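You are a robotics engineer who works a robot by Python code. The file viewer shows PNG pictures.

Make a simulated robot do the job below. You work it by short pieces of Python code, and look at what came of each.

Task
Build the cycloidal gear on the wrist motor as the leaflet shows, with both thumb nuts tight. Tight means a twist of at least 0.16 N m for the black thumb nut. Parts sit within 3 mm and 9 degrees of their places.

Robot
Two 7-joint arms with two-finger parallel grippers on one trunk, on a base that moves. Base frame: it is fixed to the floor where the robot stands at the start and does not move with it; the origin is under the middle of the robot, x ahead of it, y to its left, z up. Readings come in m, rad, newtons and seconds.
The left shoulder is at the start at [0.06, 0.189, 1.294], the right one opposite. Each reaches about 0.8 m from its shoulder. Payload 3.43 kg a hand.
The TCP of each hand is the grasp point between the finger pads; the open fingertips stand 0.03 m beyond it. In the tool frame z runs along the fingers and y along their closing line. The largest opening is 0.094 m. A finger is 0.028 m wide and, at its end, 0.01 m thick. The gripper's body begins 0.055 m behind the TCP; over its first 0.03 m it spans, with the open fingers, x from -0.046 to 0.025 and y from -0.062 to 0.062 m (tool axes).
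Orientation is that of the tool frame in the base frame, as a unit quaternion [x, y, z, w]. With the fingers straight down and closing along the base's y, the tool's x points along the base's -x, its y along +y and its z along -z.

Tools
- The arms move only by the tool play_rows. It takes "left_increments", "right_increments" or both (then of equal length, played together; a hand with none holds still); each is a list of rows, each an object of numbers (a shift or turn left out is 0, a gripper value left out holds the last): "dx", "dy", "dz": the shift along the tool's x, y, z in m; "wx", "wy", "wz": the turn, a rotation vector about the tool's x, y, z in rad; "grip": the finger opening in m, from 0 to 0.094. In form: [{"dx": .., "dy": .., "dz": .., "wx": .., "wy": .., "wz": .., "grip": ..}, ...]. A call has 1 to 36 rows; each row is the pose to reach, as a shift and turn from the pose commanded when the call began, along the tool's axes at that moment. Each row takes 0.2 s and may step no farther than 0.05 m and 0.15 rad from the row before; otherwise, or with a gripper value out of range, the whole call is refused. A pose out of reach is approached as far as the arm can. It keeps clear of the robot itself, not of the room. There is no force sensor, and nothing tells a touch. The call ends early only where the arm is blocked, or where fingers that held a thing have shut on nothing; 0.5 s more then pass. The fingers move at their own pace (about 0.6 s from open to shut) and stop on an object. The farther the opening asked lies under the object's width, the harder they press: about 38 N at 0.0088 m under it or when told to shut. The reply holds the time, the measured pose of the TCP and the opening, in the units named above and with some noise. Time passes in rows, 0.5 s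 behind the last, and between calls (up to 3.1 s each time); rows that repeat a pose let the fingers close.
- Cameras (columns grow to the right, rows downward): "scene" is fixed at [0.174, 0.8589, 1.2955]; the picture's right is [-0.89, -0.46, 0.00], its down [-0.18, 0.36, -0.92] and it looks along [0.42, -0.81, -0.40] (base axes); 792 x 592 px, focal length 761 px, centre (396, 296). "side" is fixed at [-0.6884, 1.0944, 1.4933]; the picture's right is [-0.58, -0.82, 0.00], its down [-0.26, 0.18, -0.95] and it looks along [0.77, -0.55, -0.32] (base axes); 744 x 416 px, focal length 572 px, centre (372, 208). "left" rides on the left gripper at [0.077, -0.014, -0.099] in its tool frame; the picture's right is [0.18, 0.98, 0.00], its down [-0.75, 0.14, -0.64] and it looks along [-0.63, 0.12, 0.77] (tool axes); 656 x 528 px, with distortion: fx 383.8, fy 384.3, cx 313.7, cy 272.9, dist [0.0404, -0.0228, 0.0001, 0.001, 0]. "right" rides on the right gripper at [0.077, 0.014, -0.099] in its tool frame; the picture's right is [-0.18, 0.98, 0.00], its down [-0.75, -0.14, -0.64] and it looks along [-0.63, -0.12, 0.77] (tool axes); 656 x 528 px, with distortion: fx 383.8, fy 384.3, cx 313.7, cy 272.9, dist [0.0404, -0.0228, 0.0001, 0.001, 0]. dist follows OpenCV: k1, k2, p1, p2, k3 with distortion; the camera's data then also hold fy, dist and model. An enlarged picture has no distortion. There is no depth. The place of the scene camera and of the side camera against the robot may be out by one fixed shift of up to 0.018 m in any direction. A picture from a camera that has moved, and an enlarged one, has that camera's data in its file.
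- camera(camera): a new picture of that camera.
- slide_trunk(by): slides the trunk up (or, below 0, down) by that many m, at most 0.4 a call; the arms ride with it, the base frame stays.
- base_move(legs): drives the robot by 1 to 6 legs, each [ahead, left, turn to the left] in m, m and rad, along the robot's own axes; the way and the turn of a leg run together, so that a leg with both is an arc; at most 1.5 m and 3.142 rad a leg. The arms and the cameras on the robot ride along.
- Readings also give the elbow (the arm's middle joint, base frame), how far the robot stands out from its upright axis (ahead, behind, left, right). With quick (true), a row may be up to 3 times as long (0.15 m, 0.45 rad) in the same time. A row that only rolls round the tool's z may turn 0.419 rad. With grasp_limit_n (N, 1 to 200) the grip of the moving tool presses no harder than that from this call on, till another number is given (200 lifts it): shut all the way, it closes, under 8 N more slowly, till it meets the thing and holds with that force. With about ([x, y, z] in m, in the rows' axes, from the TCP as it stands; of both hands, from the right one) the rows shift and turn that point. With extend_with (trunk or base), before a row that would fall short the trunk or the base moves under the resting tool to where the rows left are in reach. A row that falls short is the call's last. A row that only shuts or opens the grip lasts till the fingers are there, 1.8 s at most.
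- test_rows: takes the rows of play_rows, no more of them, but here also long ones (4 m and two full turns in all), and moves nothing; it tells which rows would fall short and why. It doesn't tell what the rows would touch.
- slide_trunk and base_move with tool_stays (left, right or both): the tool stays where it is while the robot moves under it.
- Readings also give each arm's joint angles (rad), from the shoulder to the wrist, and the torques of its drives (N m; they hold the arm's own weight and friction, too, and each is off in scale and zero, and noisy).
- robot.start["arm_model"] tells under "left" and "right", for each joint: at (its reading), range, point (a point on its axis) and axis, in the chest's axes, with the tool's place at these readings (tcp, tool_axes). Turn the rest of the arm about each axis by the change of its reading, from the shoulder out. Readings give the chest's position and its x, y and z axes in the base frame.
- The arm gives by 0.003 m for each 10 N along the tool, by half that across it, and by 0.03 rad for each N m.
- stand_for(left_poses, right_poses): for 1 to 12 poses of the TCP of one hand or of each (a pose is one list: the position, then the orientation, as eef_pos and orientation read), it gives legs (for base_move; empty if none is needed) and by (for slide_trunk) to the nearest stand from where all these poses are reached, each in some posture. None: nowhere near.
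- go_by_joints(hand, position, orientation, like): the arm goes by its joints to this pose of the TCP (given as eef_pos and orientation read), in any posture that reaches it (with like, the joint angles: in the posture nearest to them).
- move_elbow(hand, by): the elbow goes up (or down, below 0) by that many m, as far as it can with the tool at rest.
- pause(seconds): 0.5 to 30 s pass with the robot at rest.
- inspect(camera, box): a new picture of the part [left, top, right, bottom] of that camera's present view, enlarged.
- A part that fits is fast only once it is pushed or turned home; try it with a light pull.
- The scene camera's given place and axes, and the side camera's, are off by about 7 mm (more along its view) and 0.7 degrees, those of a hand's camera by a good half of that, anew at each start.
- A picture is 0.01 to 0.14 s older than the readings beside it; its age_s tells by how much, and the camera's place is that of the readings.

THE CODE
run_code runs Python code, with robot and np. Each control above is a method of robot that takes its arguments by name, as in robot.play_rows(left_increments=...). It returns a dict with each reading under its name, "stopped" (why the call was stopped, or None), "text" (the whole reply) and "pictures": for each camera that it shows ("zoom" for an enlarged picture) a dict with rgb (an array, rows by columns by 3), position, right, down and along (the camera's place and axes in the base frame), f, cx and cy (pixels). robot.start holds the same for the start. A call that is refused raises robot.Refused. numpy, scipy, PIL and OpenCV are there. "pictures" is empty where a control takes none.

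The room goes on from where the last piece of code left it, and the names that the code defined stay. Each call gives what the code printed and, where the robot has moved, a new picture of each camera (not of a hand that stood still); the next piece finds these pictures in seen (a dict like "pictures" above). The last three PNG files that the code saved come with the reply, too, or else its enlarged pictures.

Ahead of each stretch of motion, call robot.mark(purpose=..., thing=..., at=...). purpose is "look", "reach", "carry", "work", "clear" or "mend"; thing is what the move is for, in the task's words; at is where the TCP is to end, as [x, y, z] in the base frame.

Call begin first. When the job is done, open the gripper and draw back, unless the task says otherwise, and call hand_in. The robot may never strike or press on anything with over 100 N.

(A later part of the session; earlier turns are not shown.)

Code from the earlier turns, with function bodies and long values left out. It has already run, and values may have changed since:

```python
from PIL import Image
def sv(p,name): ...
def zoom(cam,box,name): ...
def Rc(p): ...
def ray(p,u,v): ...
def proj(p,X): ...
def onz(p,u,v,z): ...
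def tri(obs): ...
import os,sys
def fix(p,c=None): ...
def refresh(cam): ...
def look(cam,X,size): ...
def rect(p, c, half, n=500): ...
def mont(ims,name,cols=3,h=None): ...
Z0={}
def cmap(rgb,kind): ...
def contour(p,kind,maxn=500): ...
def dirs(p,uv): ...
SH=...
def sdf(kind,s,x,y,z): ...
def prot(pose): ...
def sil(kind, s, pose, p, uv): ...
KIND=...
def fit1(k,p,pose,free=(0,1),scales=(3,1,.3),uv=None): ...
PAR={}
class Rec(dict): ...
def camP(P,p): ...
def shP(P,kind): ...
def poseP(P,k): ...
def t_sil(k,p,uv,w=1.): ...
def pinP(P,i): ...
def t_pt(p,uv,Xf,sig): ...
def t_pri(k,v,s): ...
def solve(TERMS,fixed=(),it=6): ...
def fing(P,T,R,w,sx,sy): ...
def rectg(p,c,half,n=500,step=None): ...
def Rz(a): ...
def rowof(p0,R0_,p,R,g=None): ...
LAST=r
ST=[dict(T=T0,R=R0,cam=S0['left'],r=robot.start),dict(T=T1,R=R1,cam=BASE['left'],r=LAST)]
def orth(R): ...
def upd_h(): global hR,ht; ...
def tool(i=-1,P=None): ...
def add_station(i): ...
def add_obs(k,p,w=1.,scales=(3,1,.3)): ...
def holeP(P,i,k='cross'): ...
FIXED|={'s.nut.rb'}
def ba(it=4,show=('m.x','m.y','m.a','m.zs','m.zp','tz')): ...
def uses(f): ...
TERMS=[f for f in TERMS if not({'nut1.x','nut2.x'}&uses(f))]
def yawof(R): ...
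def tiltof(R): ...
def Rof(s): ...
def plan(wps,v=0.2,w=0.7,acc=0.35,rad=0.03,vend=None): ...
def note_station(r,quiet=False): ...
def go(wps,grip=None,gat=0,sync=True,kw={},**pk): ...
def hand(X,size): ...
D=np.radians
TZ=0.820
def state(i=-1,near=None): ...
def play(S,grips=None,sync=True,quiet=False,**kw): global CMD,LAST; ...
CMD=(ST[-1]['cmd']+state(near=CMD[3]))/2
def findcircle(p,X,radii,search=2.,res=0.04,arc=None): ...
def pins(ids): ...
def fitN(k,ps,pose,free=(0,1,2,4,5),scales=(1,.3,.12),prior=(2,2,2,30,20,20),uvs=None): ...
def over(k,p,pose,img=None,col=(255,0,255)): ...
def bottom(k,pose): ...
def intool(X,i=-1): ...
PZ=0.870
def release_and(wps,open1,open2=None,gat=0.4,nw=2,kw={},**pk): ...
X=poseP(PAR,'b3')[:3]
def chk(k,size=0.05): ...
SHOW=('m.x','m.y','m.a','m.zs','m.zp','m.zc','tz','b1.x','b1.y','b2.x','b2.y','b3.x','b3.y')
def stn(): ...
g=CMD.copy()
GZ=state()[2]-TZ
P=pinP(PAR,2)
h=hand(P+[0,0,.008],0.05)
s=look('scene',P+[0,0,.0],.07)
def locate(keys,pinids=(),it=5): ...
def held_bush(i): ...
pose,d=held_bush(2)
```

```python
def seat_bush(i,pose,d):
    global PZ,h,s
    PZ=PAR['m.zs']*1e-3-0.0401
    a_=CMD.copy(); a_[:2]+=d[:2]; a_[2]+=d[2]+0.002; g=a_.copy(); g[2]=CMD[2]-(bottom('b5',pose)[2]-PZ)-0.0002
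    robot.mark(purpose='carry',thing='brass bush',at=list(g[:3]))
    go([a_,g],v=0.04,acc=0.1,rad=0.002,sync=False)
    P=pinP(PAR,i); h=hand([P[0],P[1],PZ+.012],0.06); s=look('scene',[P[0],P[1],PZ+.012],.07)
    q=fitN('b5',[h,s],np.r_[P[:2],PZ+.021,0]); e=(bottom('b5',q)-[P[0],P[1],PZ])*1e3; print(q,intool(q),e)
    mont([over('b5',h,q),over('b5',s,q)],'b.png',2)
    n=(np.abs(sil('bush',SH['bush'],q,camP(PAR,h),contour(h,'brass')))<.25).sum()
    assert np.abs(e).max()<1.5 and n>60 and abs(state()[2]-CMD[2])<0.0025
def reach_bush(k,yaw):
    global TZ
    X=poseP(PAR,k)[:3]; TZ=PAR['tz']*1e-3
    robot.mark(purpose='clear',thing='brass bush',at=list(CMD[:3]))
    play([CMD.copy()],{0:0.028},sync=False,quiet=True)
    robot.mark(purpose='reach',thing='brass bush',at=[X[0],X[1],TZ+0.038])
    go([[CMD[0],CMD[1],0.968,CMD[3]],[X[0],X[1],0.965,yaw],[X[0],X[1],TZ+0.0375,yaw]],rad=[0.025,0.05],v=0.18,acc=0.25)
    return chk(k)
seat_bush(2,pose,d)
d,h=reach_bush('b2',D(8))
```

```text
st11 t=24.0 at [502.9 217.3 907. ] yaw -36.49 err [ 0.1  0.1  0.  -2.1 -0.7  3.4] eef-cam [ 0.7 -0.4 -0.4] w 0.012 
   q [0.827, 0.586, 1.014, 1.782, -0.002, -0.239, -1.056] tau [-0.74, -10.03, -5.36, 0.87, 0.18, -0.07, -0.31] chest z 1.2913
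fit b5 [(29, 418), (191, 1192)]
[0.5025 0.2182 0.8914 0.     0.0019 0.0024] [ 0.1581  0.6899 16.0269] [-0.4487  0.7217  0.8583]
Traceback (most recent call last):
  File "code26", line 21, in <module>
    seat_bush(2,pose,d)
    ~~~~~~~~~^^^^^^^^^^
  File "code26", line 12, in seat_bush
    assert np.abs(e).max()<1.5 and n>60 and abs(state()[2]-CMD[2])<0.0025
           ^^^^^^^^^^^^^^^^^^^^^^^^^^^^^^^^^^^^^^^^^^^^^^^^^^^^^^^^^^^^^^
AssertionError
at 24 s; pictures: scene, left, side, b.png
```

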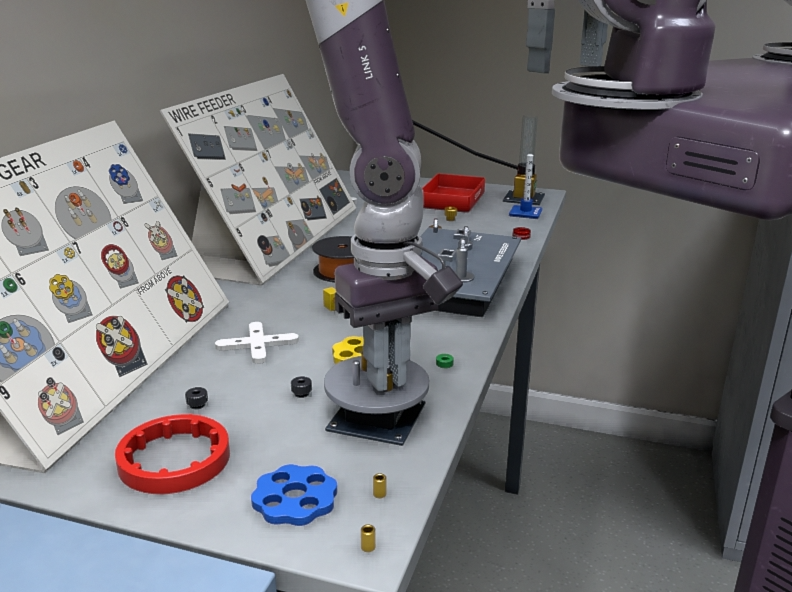

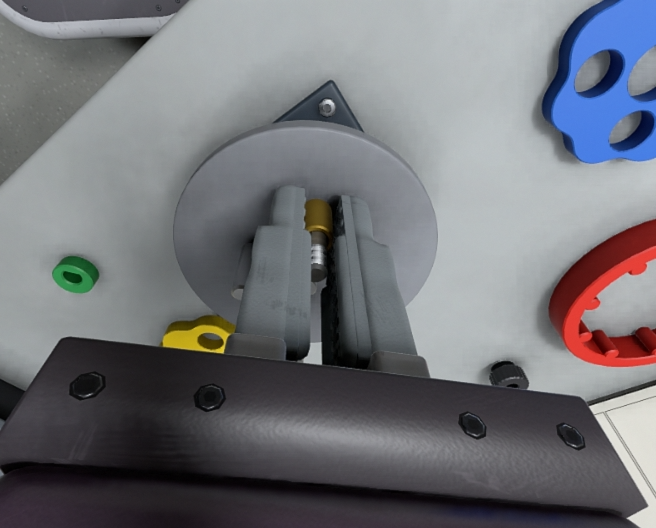

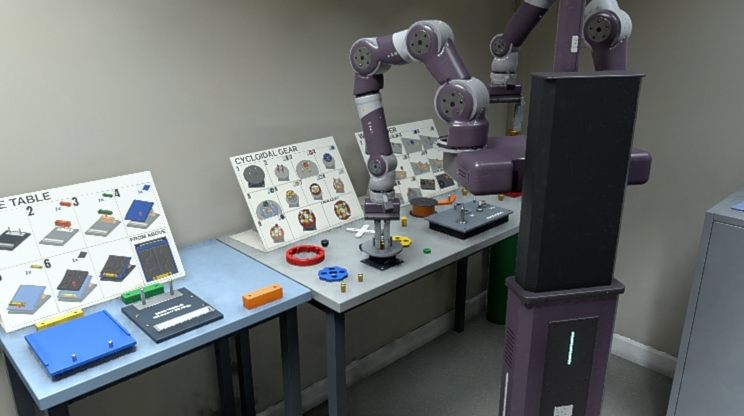

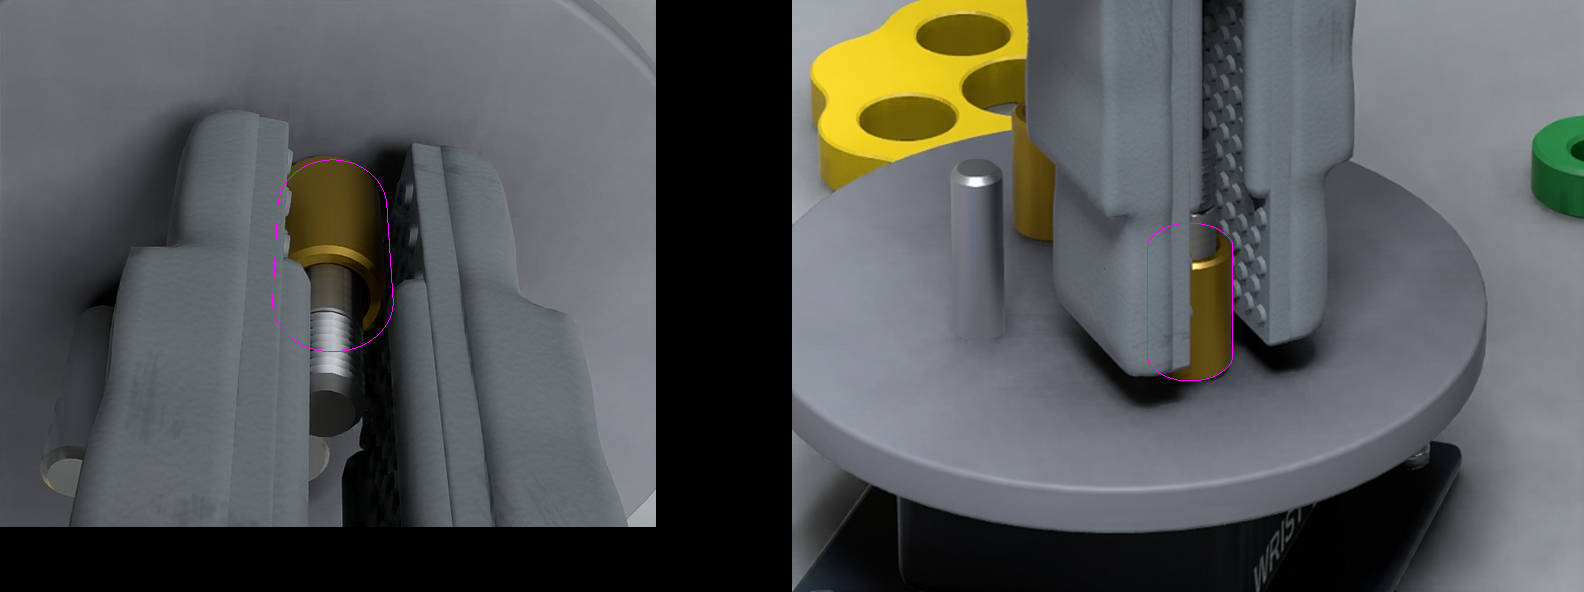

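```python
d,h=reach_bush('b2',D(8))
sv(look('scene',pinP(PAR,4),.07),'b.png')
```

```text
st13 t=28.2 at [458.8 320.3 858.3] yaw 7.67 err [ 1.6 -1.   1.2 -5.7  0.2 -1.4] eef-cam [ 0.3  0.6 -1.4] w 0.0281 
   q [1.306, 0.799, 0.976, 1.562, -0.005, -0.199, -0.761] tau [-0.88, -11.09, -5.45, 0.53, 0.11, 0.1, -0.27] chest z 1.2911
b2 [0.4586 0.3206 0.8405 0.    ] 849 0.21 in tool [-0.0927  0.7633 19.2723] by state [ 1.4832  1.1696 17.8578]
at 28 s; pictures: scene, left, side, a.png, b.png
```

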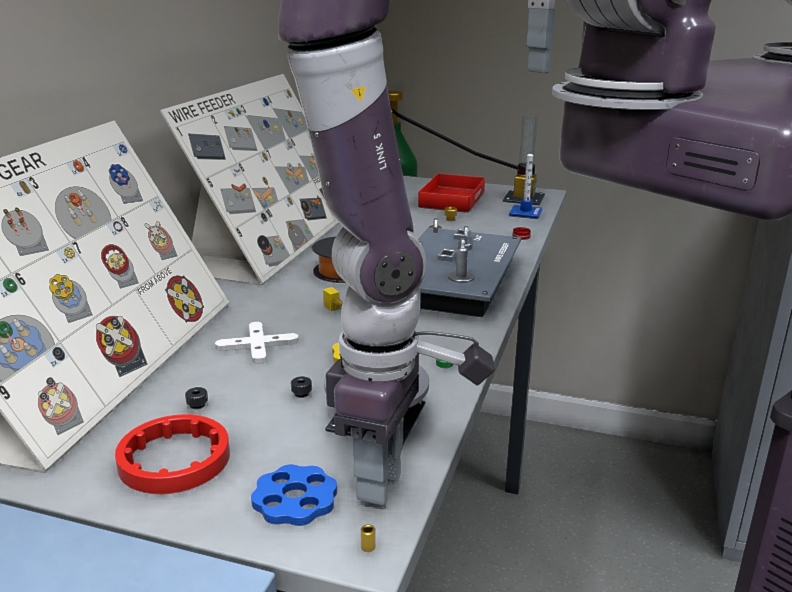

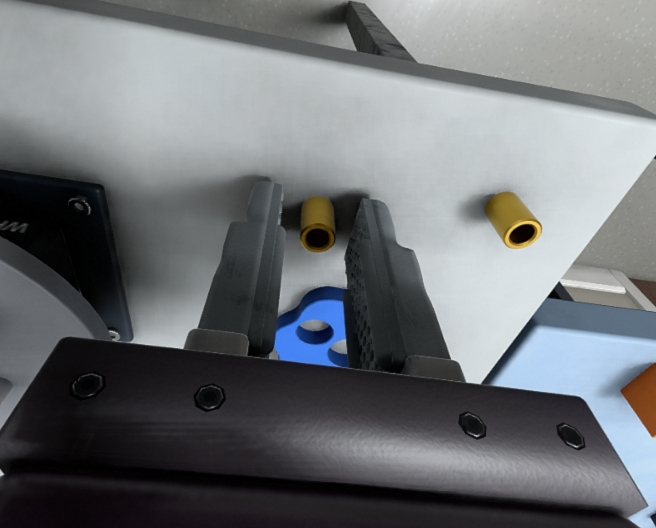

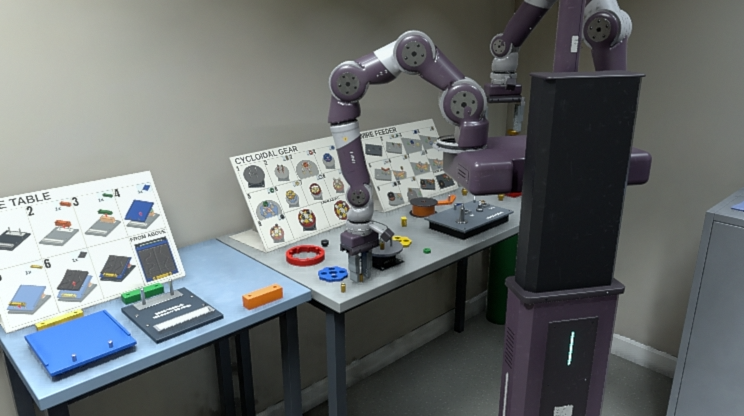

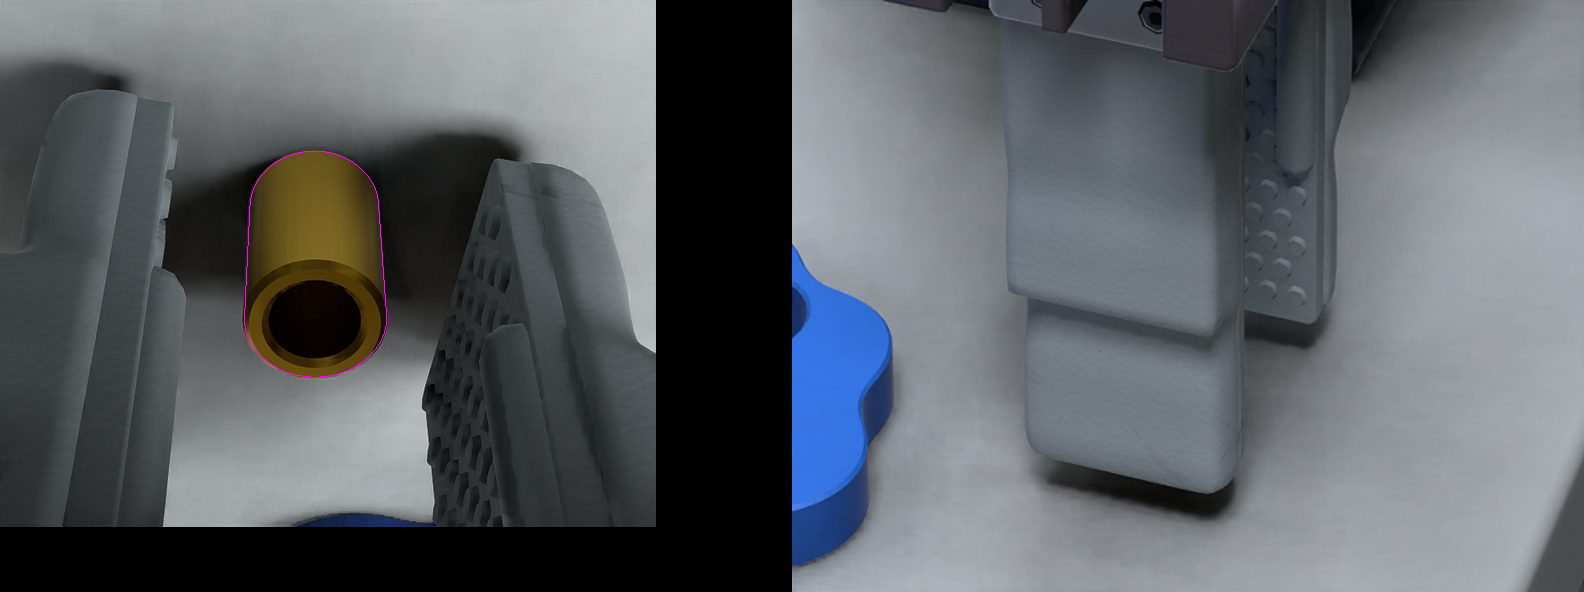

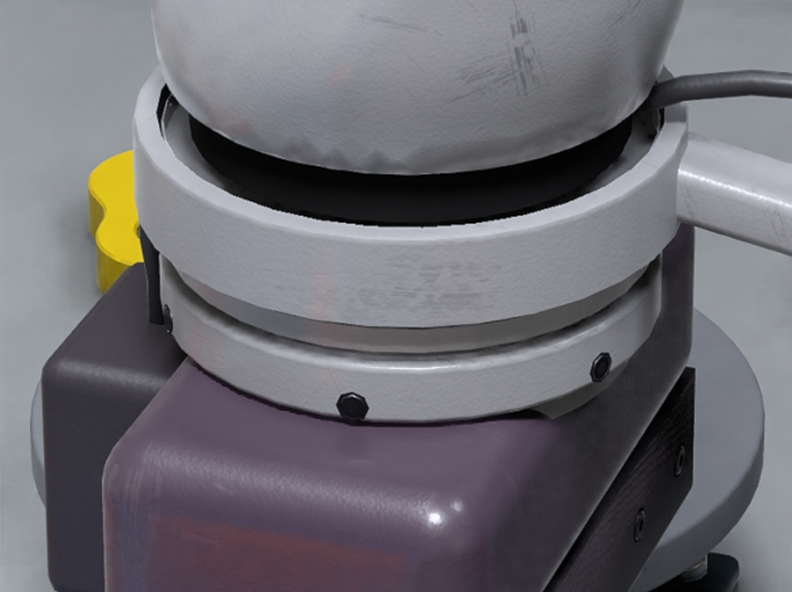

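```python
add_obs('b2',h); locate(['b1','blue'])
def grab_carry_bush(k,i,yaw):
    global GZ,h,s
    d=intool(poseP(PAR,k)); print('in tool',d)
    g=CMD.copy(); g[:3]+=Rof(CMD)@np.array([0,d[1]*1e-3,0])
    play([g],{0:0.0},sync=False)
    assert 0.009<LAST['left_gripper_width']<0.015
    GZ=d[2]*1e-3+0.0208; P=pinP(PAR,i)
    robot.mark(purpose='carry',thing='brass bush',at=[P[0],P[1],PZ+GZ])
    go([[CMD[0],CMD[1],0.965,CMD[3]+.2*(yaw-CMD[3])],[P[0],P[1],0.965,yaw],[P[0],P[1],P[2]+GZ+0.008,yaw]],rad=[0.05,0.015],v=0.18,acc=0.25)
    h=hand(P+[0,0,.008],0.05); s=look('scene',P+[0,0,.0],.07)
    mont([h,s],'a.png',2)
grab_carry_bush('b2',1,D(53.6))
```

```text
b2 left [ 1.4 -0.7  0.   0. ] 849 0.21
b1 left [1.2 0.3 0.  0. ] 1020 0.19
blue left [ 2.1 -0.6  0.   5. ] 613 0.22
cost 439.5 m.x=522.78(0.34) m.y=202.92(0.34) m.a=-635.27(2.05) m.zs=909.69(0.41) m.zp=897.84(0.40) m.zc=889.08(0.43) tz=819.50(0.38) b1.x=433.08(0.39) b1.y=389.85(0.38) b2.x=457.50(0.37) b2.y=321.17(0.35) b3.x=492.89(0.36) b3.y=279.72(0.35)
left [-0.0938 -3.4     0.0292  4.3854 -2.1163  0.5774] scene [-1.5985 -1.5498 14.9142 -3.0151 13.9828 -0.5219]
station [ 0.82 -0.77  0.89  1.52 -0.13 -0.35] [ 0.77 -0.42  0.67]
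in tool [ 0.8422  0.6482 17.7968]
st14 t=29.7 at [456.9 321.7 857.9] yaw 7.96 err [-0.7 -0.1  0.4  0.7 -2.6  1.7] eef-cam [ 0.1 -0.3 -0.4] w 0.0122 
   q [1.312, 0.803, 0.974, 1.56, -0.005, -0.192, -0.761] tau [-0.65, -11.11, -5.35, 0.81, 0.17, 0.08, -0.31] chest z 1.2911
st15 t=32.4 at [538.  221.5 944.7] yaw 53.77 err [ 0.7 -1.1  0.3  3.   3.  -1.3] eef-cam [ 0.1 -0.1  0.6] w 0.0122 
   q [0.785, 0.517, 0.899, 1.827, 0.017, -0.103, 0.541] tau [-0.59, -10.66, -6.19, 0.29, 0.18, 0.02, -0.32] chest z 1.2948
at 32 s; pictures: scene, left, side, a.png
```

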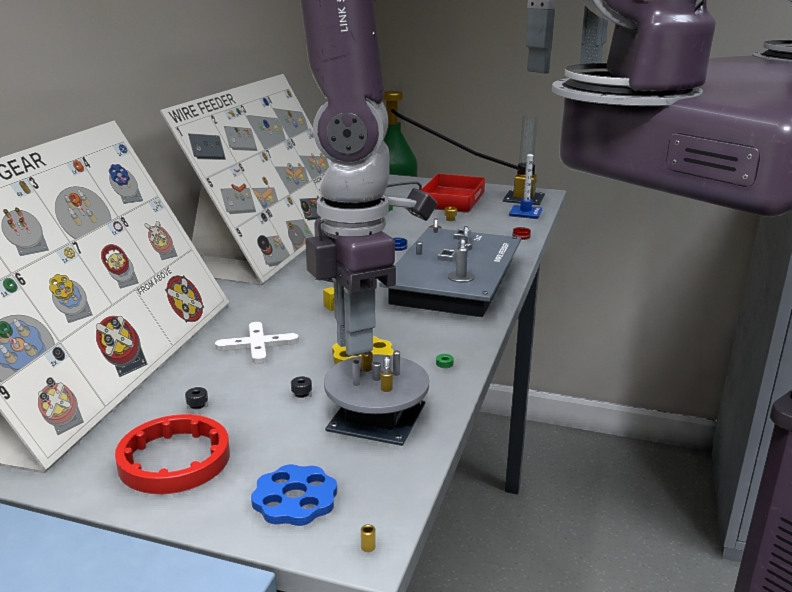

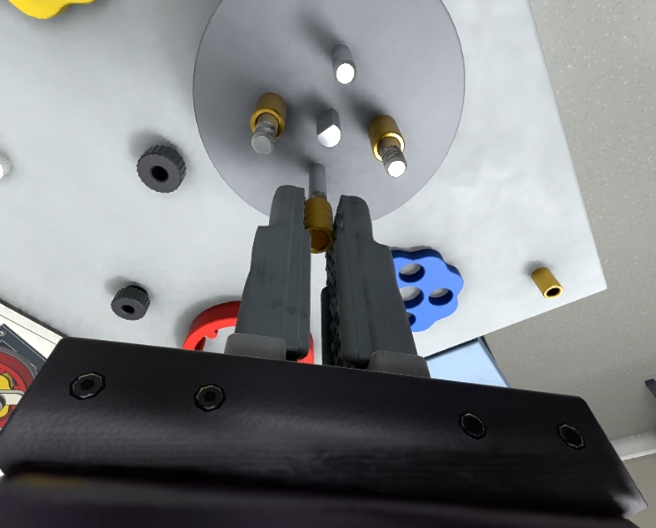

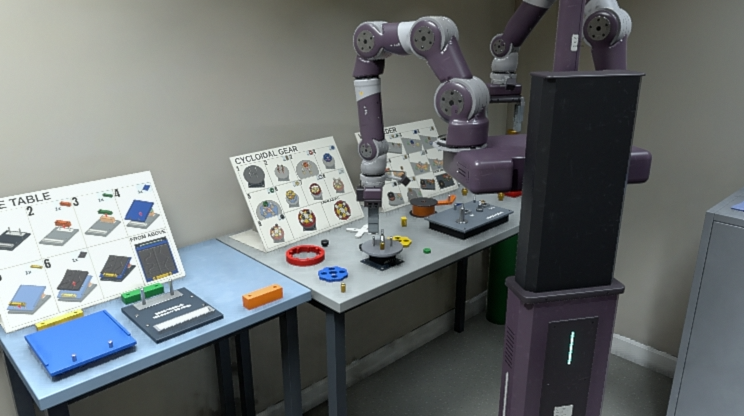

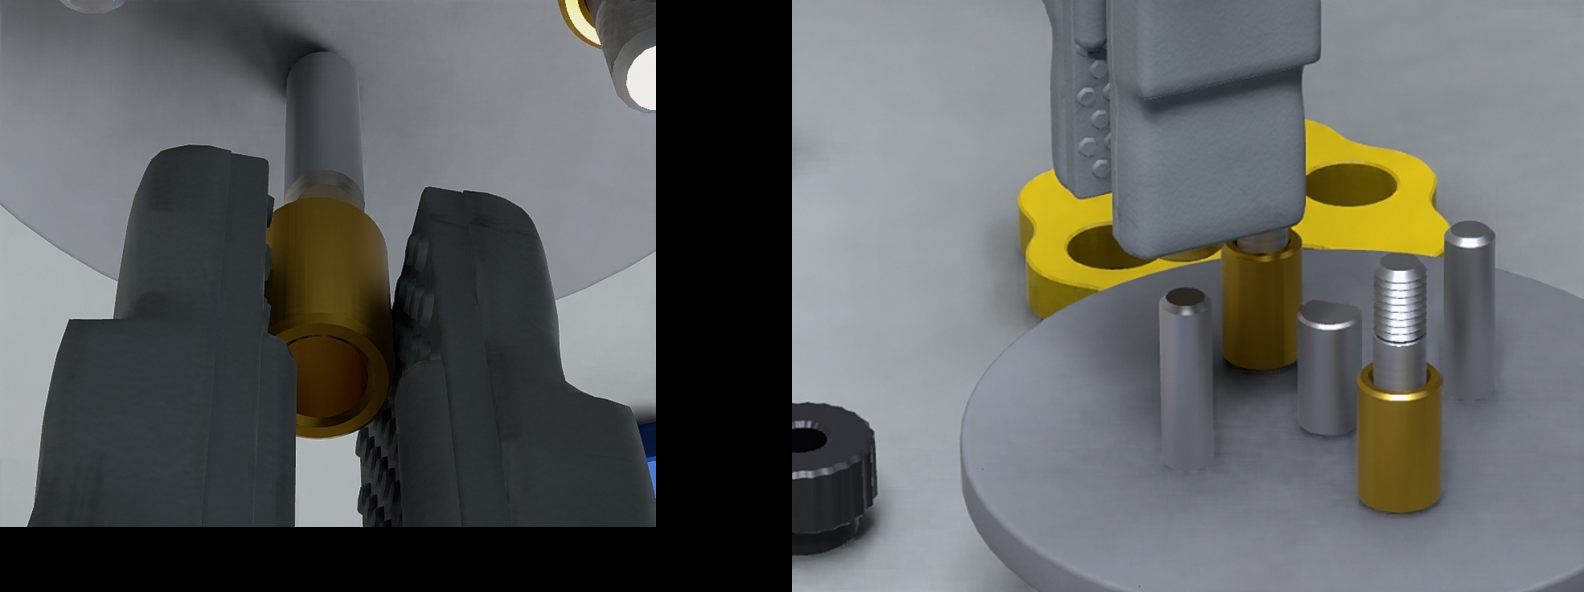

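```python
t=[zoom('side',b_,'x.png') for b_ in ([0,270,170,390],[120,230,320,350],[400,150,560,250],[190,215,330,290])]
mont(t,'a.png',2)
t=[zoom('scene',b_,'x.png') for b_ in ([180,200,330,310],[300,170,450,290],[420,160,580,290],[0,440,200,592])]
mont(t,'b.png',2)
t=[zoom('right',b_,'x.png') for b_ in ([400,0,656,200],[190,60,460,280],[170,320,290,400],[330,220,490,370])]+[zoom('left',[0,0,250,200],'x.png'),refresh('right')]
mont(t,'c.png',3); os.remove('x.png')
```

```text
at 32 s; pictures: a.png, b.png, c.png
```

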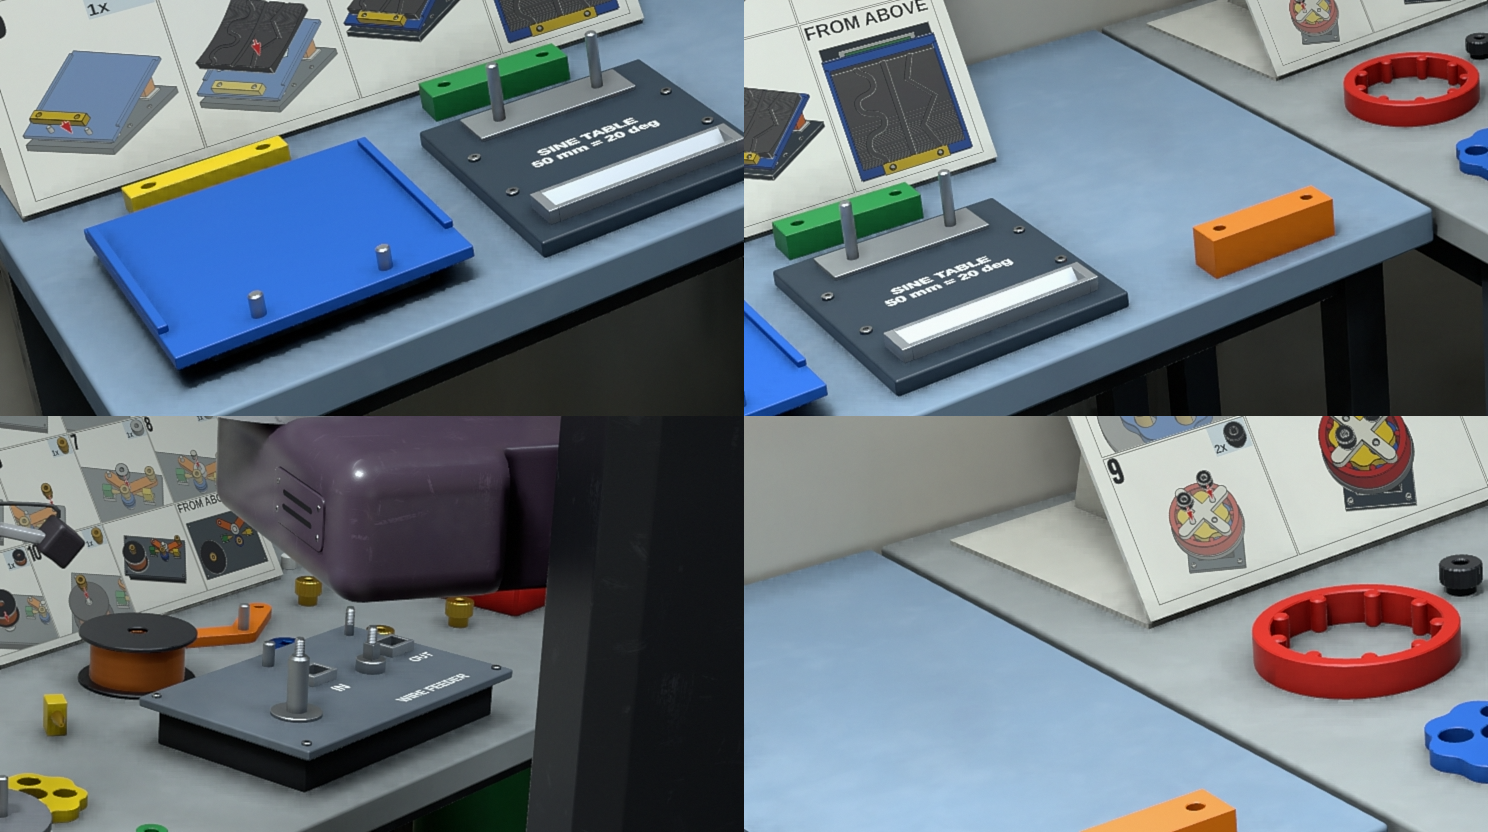

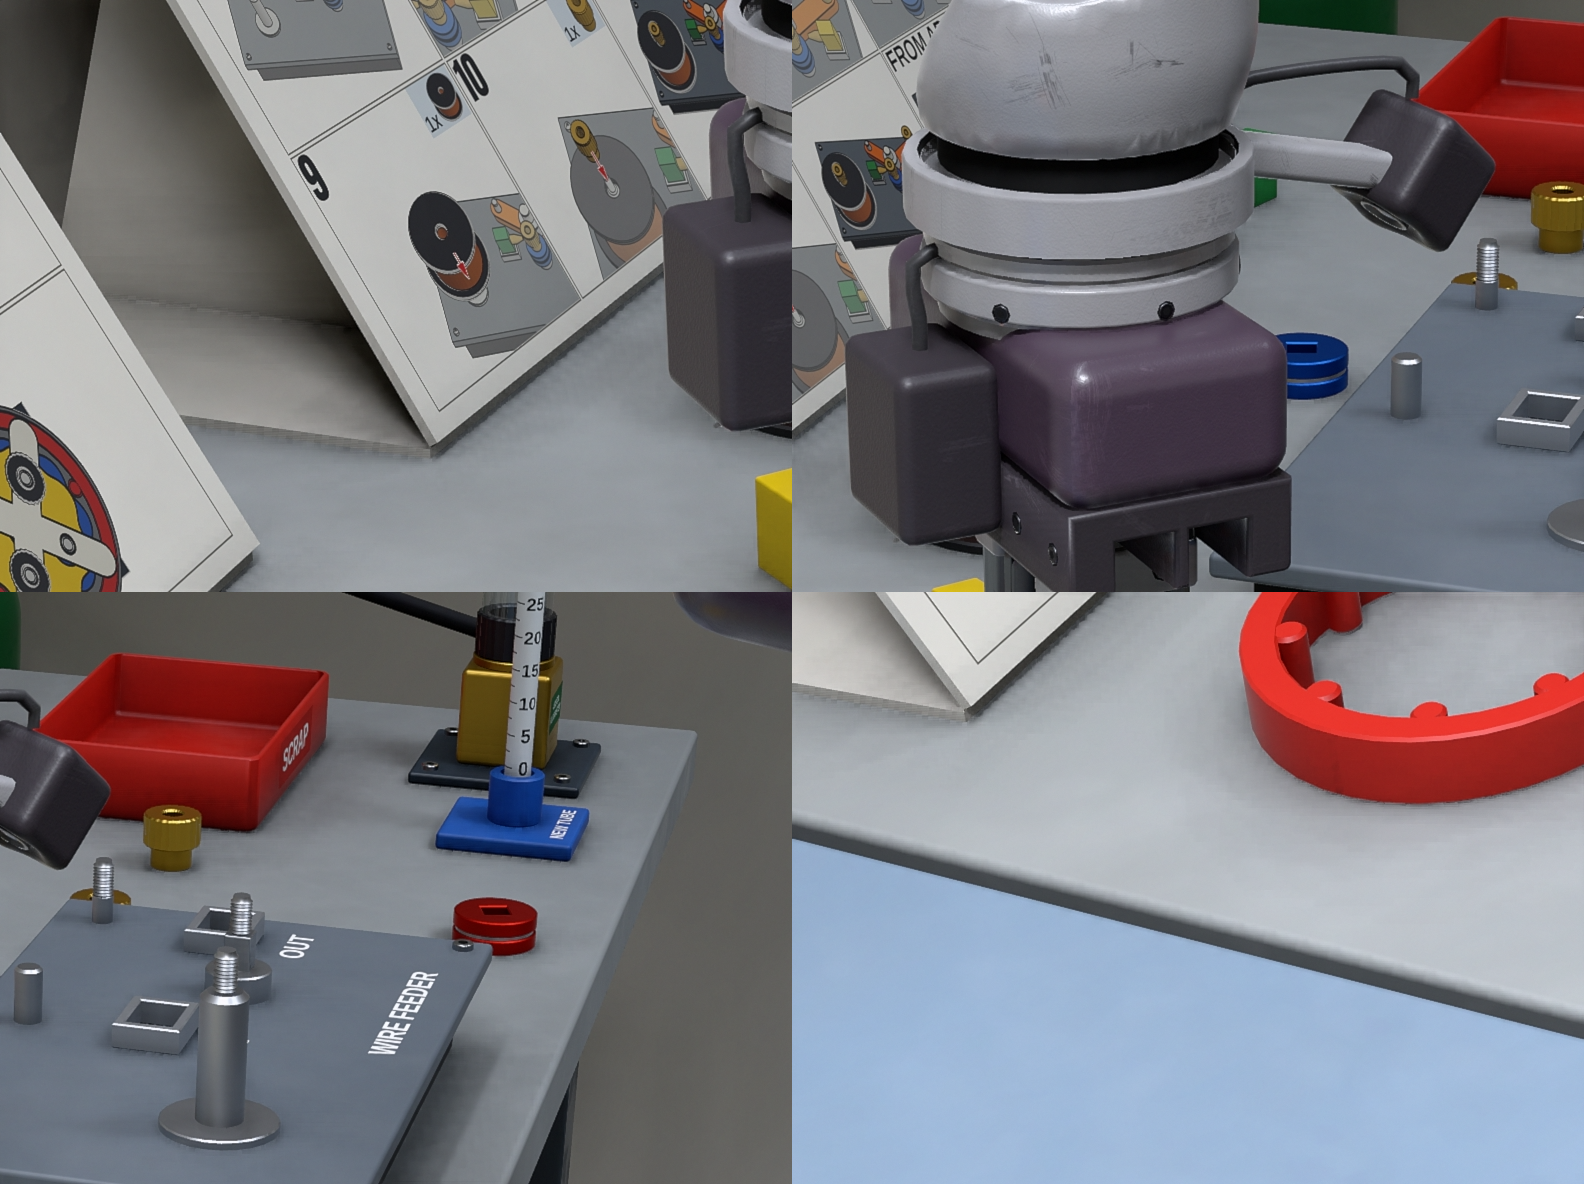

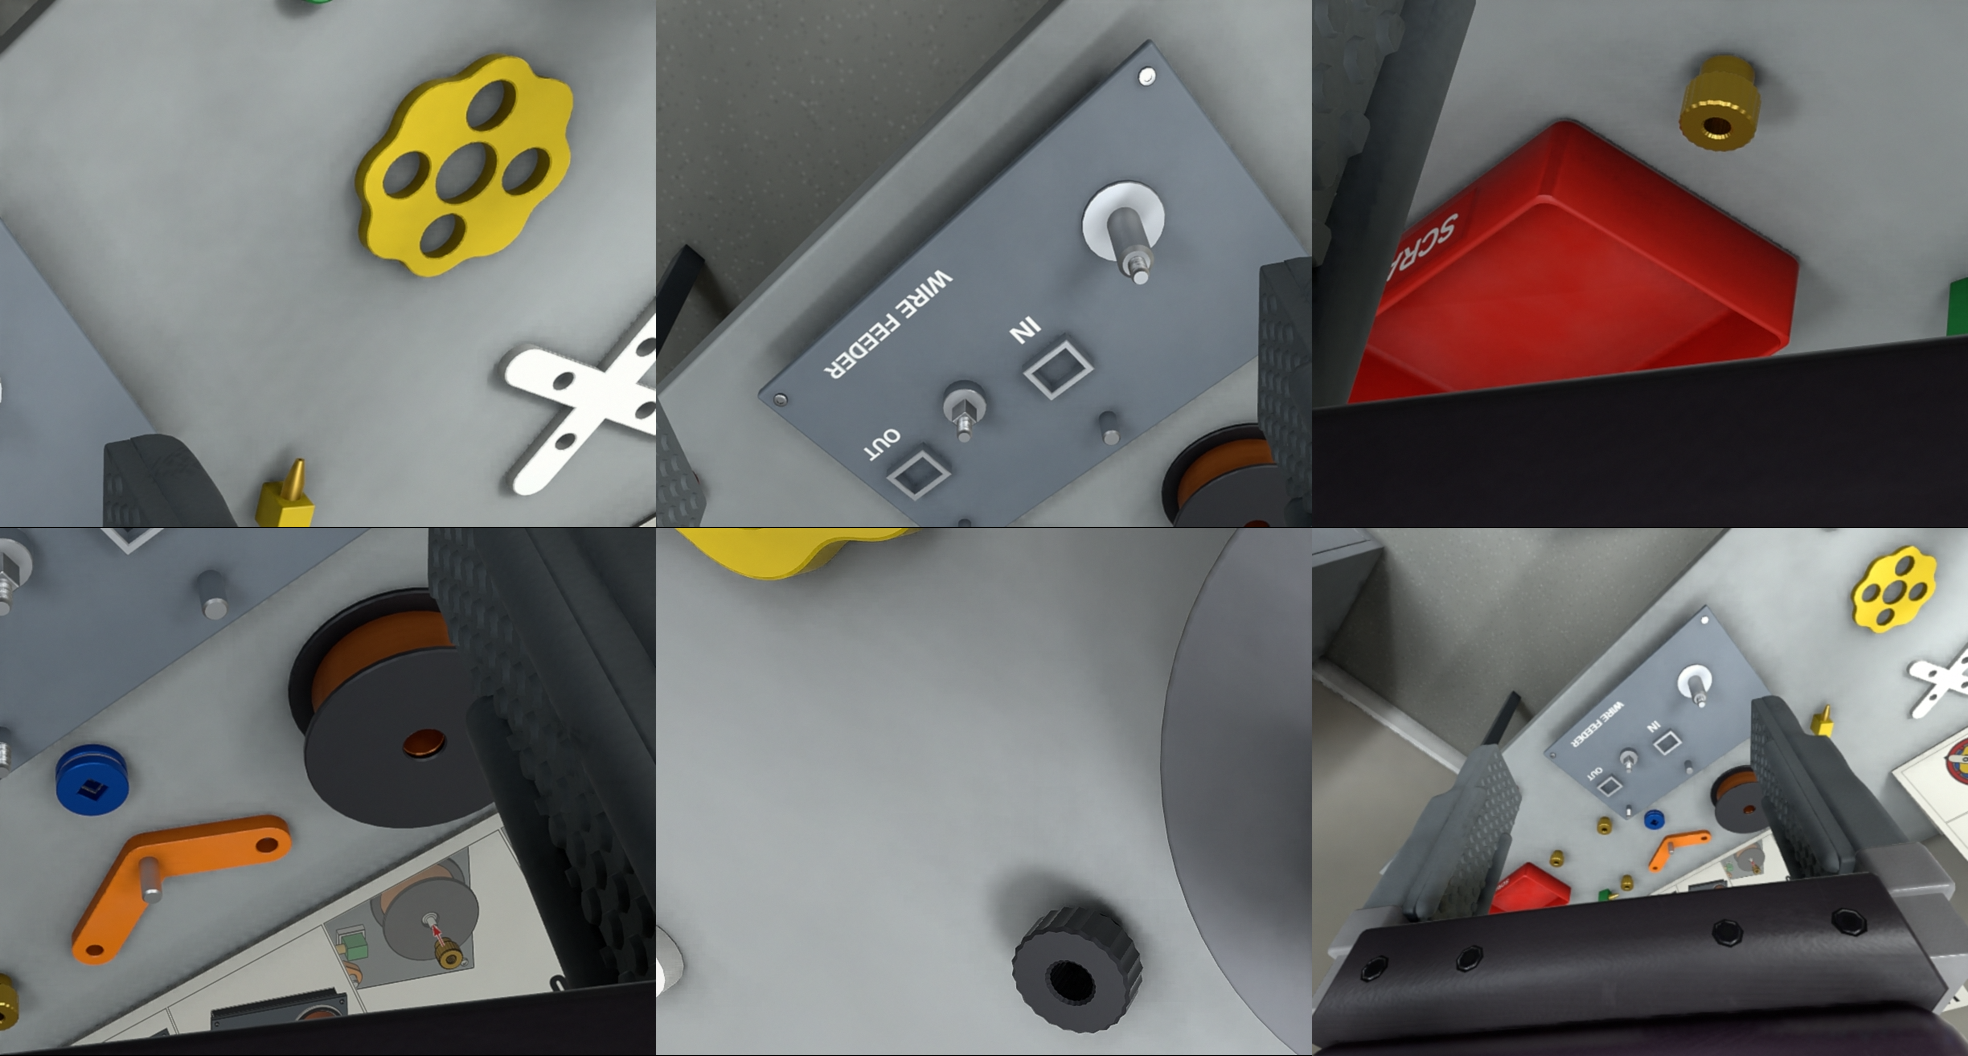

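```python
v=locate(['b1','blue'],[0,2,3,4]); pose,d=held_bush(1); Image.fromarray(v).save('b.png')
# nut centres by their top chamfer circles
vs=[]
for k in('nut1','nut2'):
    X=poseP(PAR,k)[:3]; p=hand(X,.035); Xf,b_,vv=findcircle(p,X,np.arange(4.6,5.8,.1),search=5,res=.06); print(k,Xf,b_); vs+=[vv,rect(camP(PAR,p),Xf,.016,250)]
    TERMS.append(t_pt(p,proj(camP(PAR,p),Xf)[0],lambda P,k=k:poseP(P,k)[:3],0.2))
    vs.append(rectg(Z0[k,'scene'],Xf,.016,250))
mont(vs,'c.png',3)
```

```text
b1 left [-0.4 -0.7  0.   0. ] 784 0.07
blue left [-0.4 -0.7  0.   0.8] 1227 0.05
pin 0 [ 2.77 -0.3  -1.06  2.95]
pin 2 [ 6.89 -0.24 -1.12  3.  ]
pin 3 [ 7.72 -0.22 -1.1   3.  ]
pin 4 [ 5.97 -0.24 -0.98  4.5 ]
cost 461.9 m.x=522.82(0.32) m.y=202.73(0.30) m.a=-635.10(1.64) m.zs=909.63(0.37) m.zp=897.80(0.38) m.zc=889.11(0.40) tz=819.52(0.37) b1.x=433.14(0.37) b1.y=389.67(0.36) b2.x=457.54(0.35) b2.y=321.00(0.33) b3.x=492.92(0.34) b3.y=279.55(0.32)
left [-0.1174 -3.3262  0.0892  4.7432 -2.3293  0.6149] scene [-1.6493 -1.5751 15.1985 -2.9852 14.1124 -0.5018]
station [ 0.27  0.73  0.54  0.49 -0.73 -0.2 ] [ 0.72  0.04 -0.34]
fit b5 [(286, 916), (29, 1843)]
[0.5382 0.2219 0.9268 0.     0.0085 0.0195] [ 0.3908 -0.2985 17.386 ] [ 0.5755  0.1034 38.1939] target-bottom [-0.4982  0.2812 -8.1671]
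nut1 [0.7185 0.2747 0.8376] (np.float64(2.847629213924222), np.float64(1.179999999999978), np.float64(-0.3000000000000167), np.float64(5.249999999999997))
nut2 [0.6252 0.199  0.8376] (np.float64(3.329018047728811), np.float64(0.9399999999999787), np.float64(-0.2800000000000167), np.float64(5.249999999999997))
at 32 s; pictures: a.png, b.png, c.png
```

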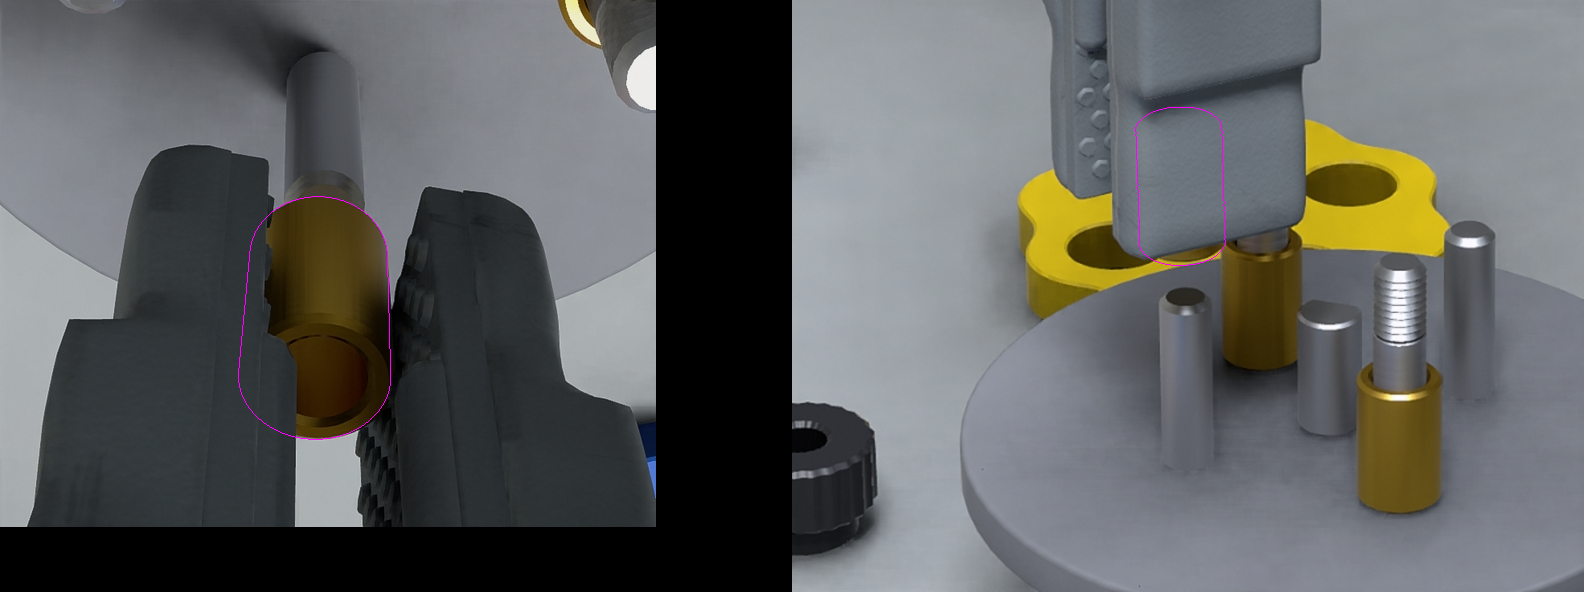

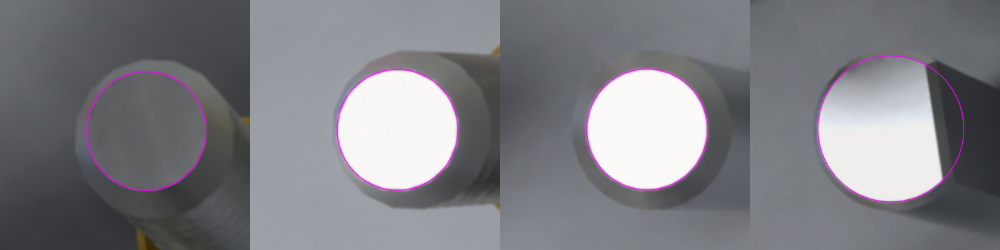

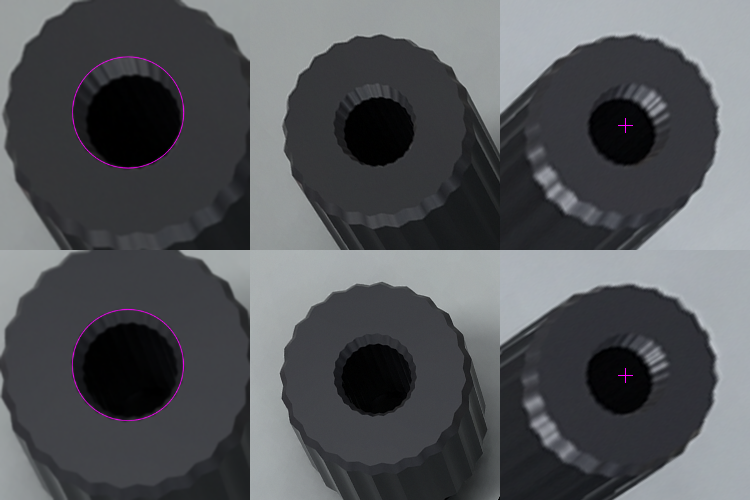

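```python
FIXED|={'s.nut.h','s.nut.hb','s.nut.ro'}
def seat_bush(i,pose,d):
    global PZ,h,s
    PZ=PAR['m.zs']*1e-3-0.0401; t0=intool(pose)
    a_=CMD.copy(); a_[:2]+=d[:2]; a_[2]+=d[2]+0.002; g=a_.copy(); g[2]=CMD[2]-(bottom('b5',pose)[2]-PZ)-0.0004
    robot.mark(purpose='carry',thing='brass bush',at=list(g[:3]))
    go([a_,g],v=0.04,acc=0.1,rad=0.002,sync=False)
    P=pinP(PAR,i); h=hand([P[0],P[1],PZ+.012],0.06); s=look('scene',[P[0],P[1],PZ+.012],.07)
    p_,R_=tool(-1,PAR); q=fitN('b5',[h],np.r_[p_+R_@t0*1e-3,0],free=(2,)); e=intool(q)-t0; print('slip',e,'z err',(state()[2]-CMD[2])*1e3)
    mont([over('b5',h,q),over('b5',s,q)],'b.png',2)
    n=(np.abs(sil('bush',SH['bush'],q,camP(PAR,h),contour(h,'brass')))<.5).sum()
    assert np.abs(e).max()<1.5 and n>60 and abs(state()[2]-CMD[2])<0.0025
seat_bush(1,pose,d*[.8,.8,1])
d,h=reach_bush('b1',D(53.6))
sv(look('scene',pinP(PAR,4),.07),'c.png')
```

```text
st16 t=34.1 at [538.  221.7 908.4] yaw 53.72 err [ 0.9 -0.8  0.7  1.4  1.9 -0.5] eef-cam [-0.3  0.7 -0.1] w 0.0121 
   q [0.787, 0.644, 0.925, 1.723, 0.016, -0.152, 0.541] tau [-0.45, -10.51, -5.56, 0.33, 0.05, 0.02, -0.26] chest z 1.2947
fit b5 [(138, 1328)]
slip [-0.0013  0.0004 -0.4936] z err 0.716145127308998
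st18 t=37.6 at [430.7 389.5 858.5] yaw 53.64 err [-2.4 -0.2  1.5  0.8 -3.7  0.5] eef-cam [-0.3 -0.2 -0.4] w 0.0277 
   q [1.529, 0.962, 0.695, 1.602, -0.019, -0.117, -0.168] tau [-0.9, -12.72, -5.45, 0.54, 0.16, 0.02, -0.32] chest z 1.2925
b1 [0.4324 0.3907 0.8403 0.    ] 833 0.19 in tool [-1.6594 -0.4691 18.5769] by state [-1.6009 -1.8002 18.1729]
at 38 s; pictures: scene, left, side, b.png, a.png, c.png
```

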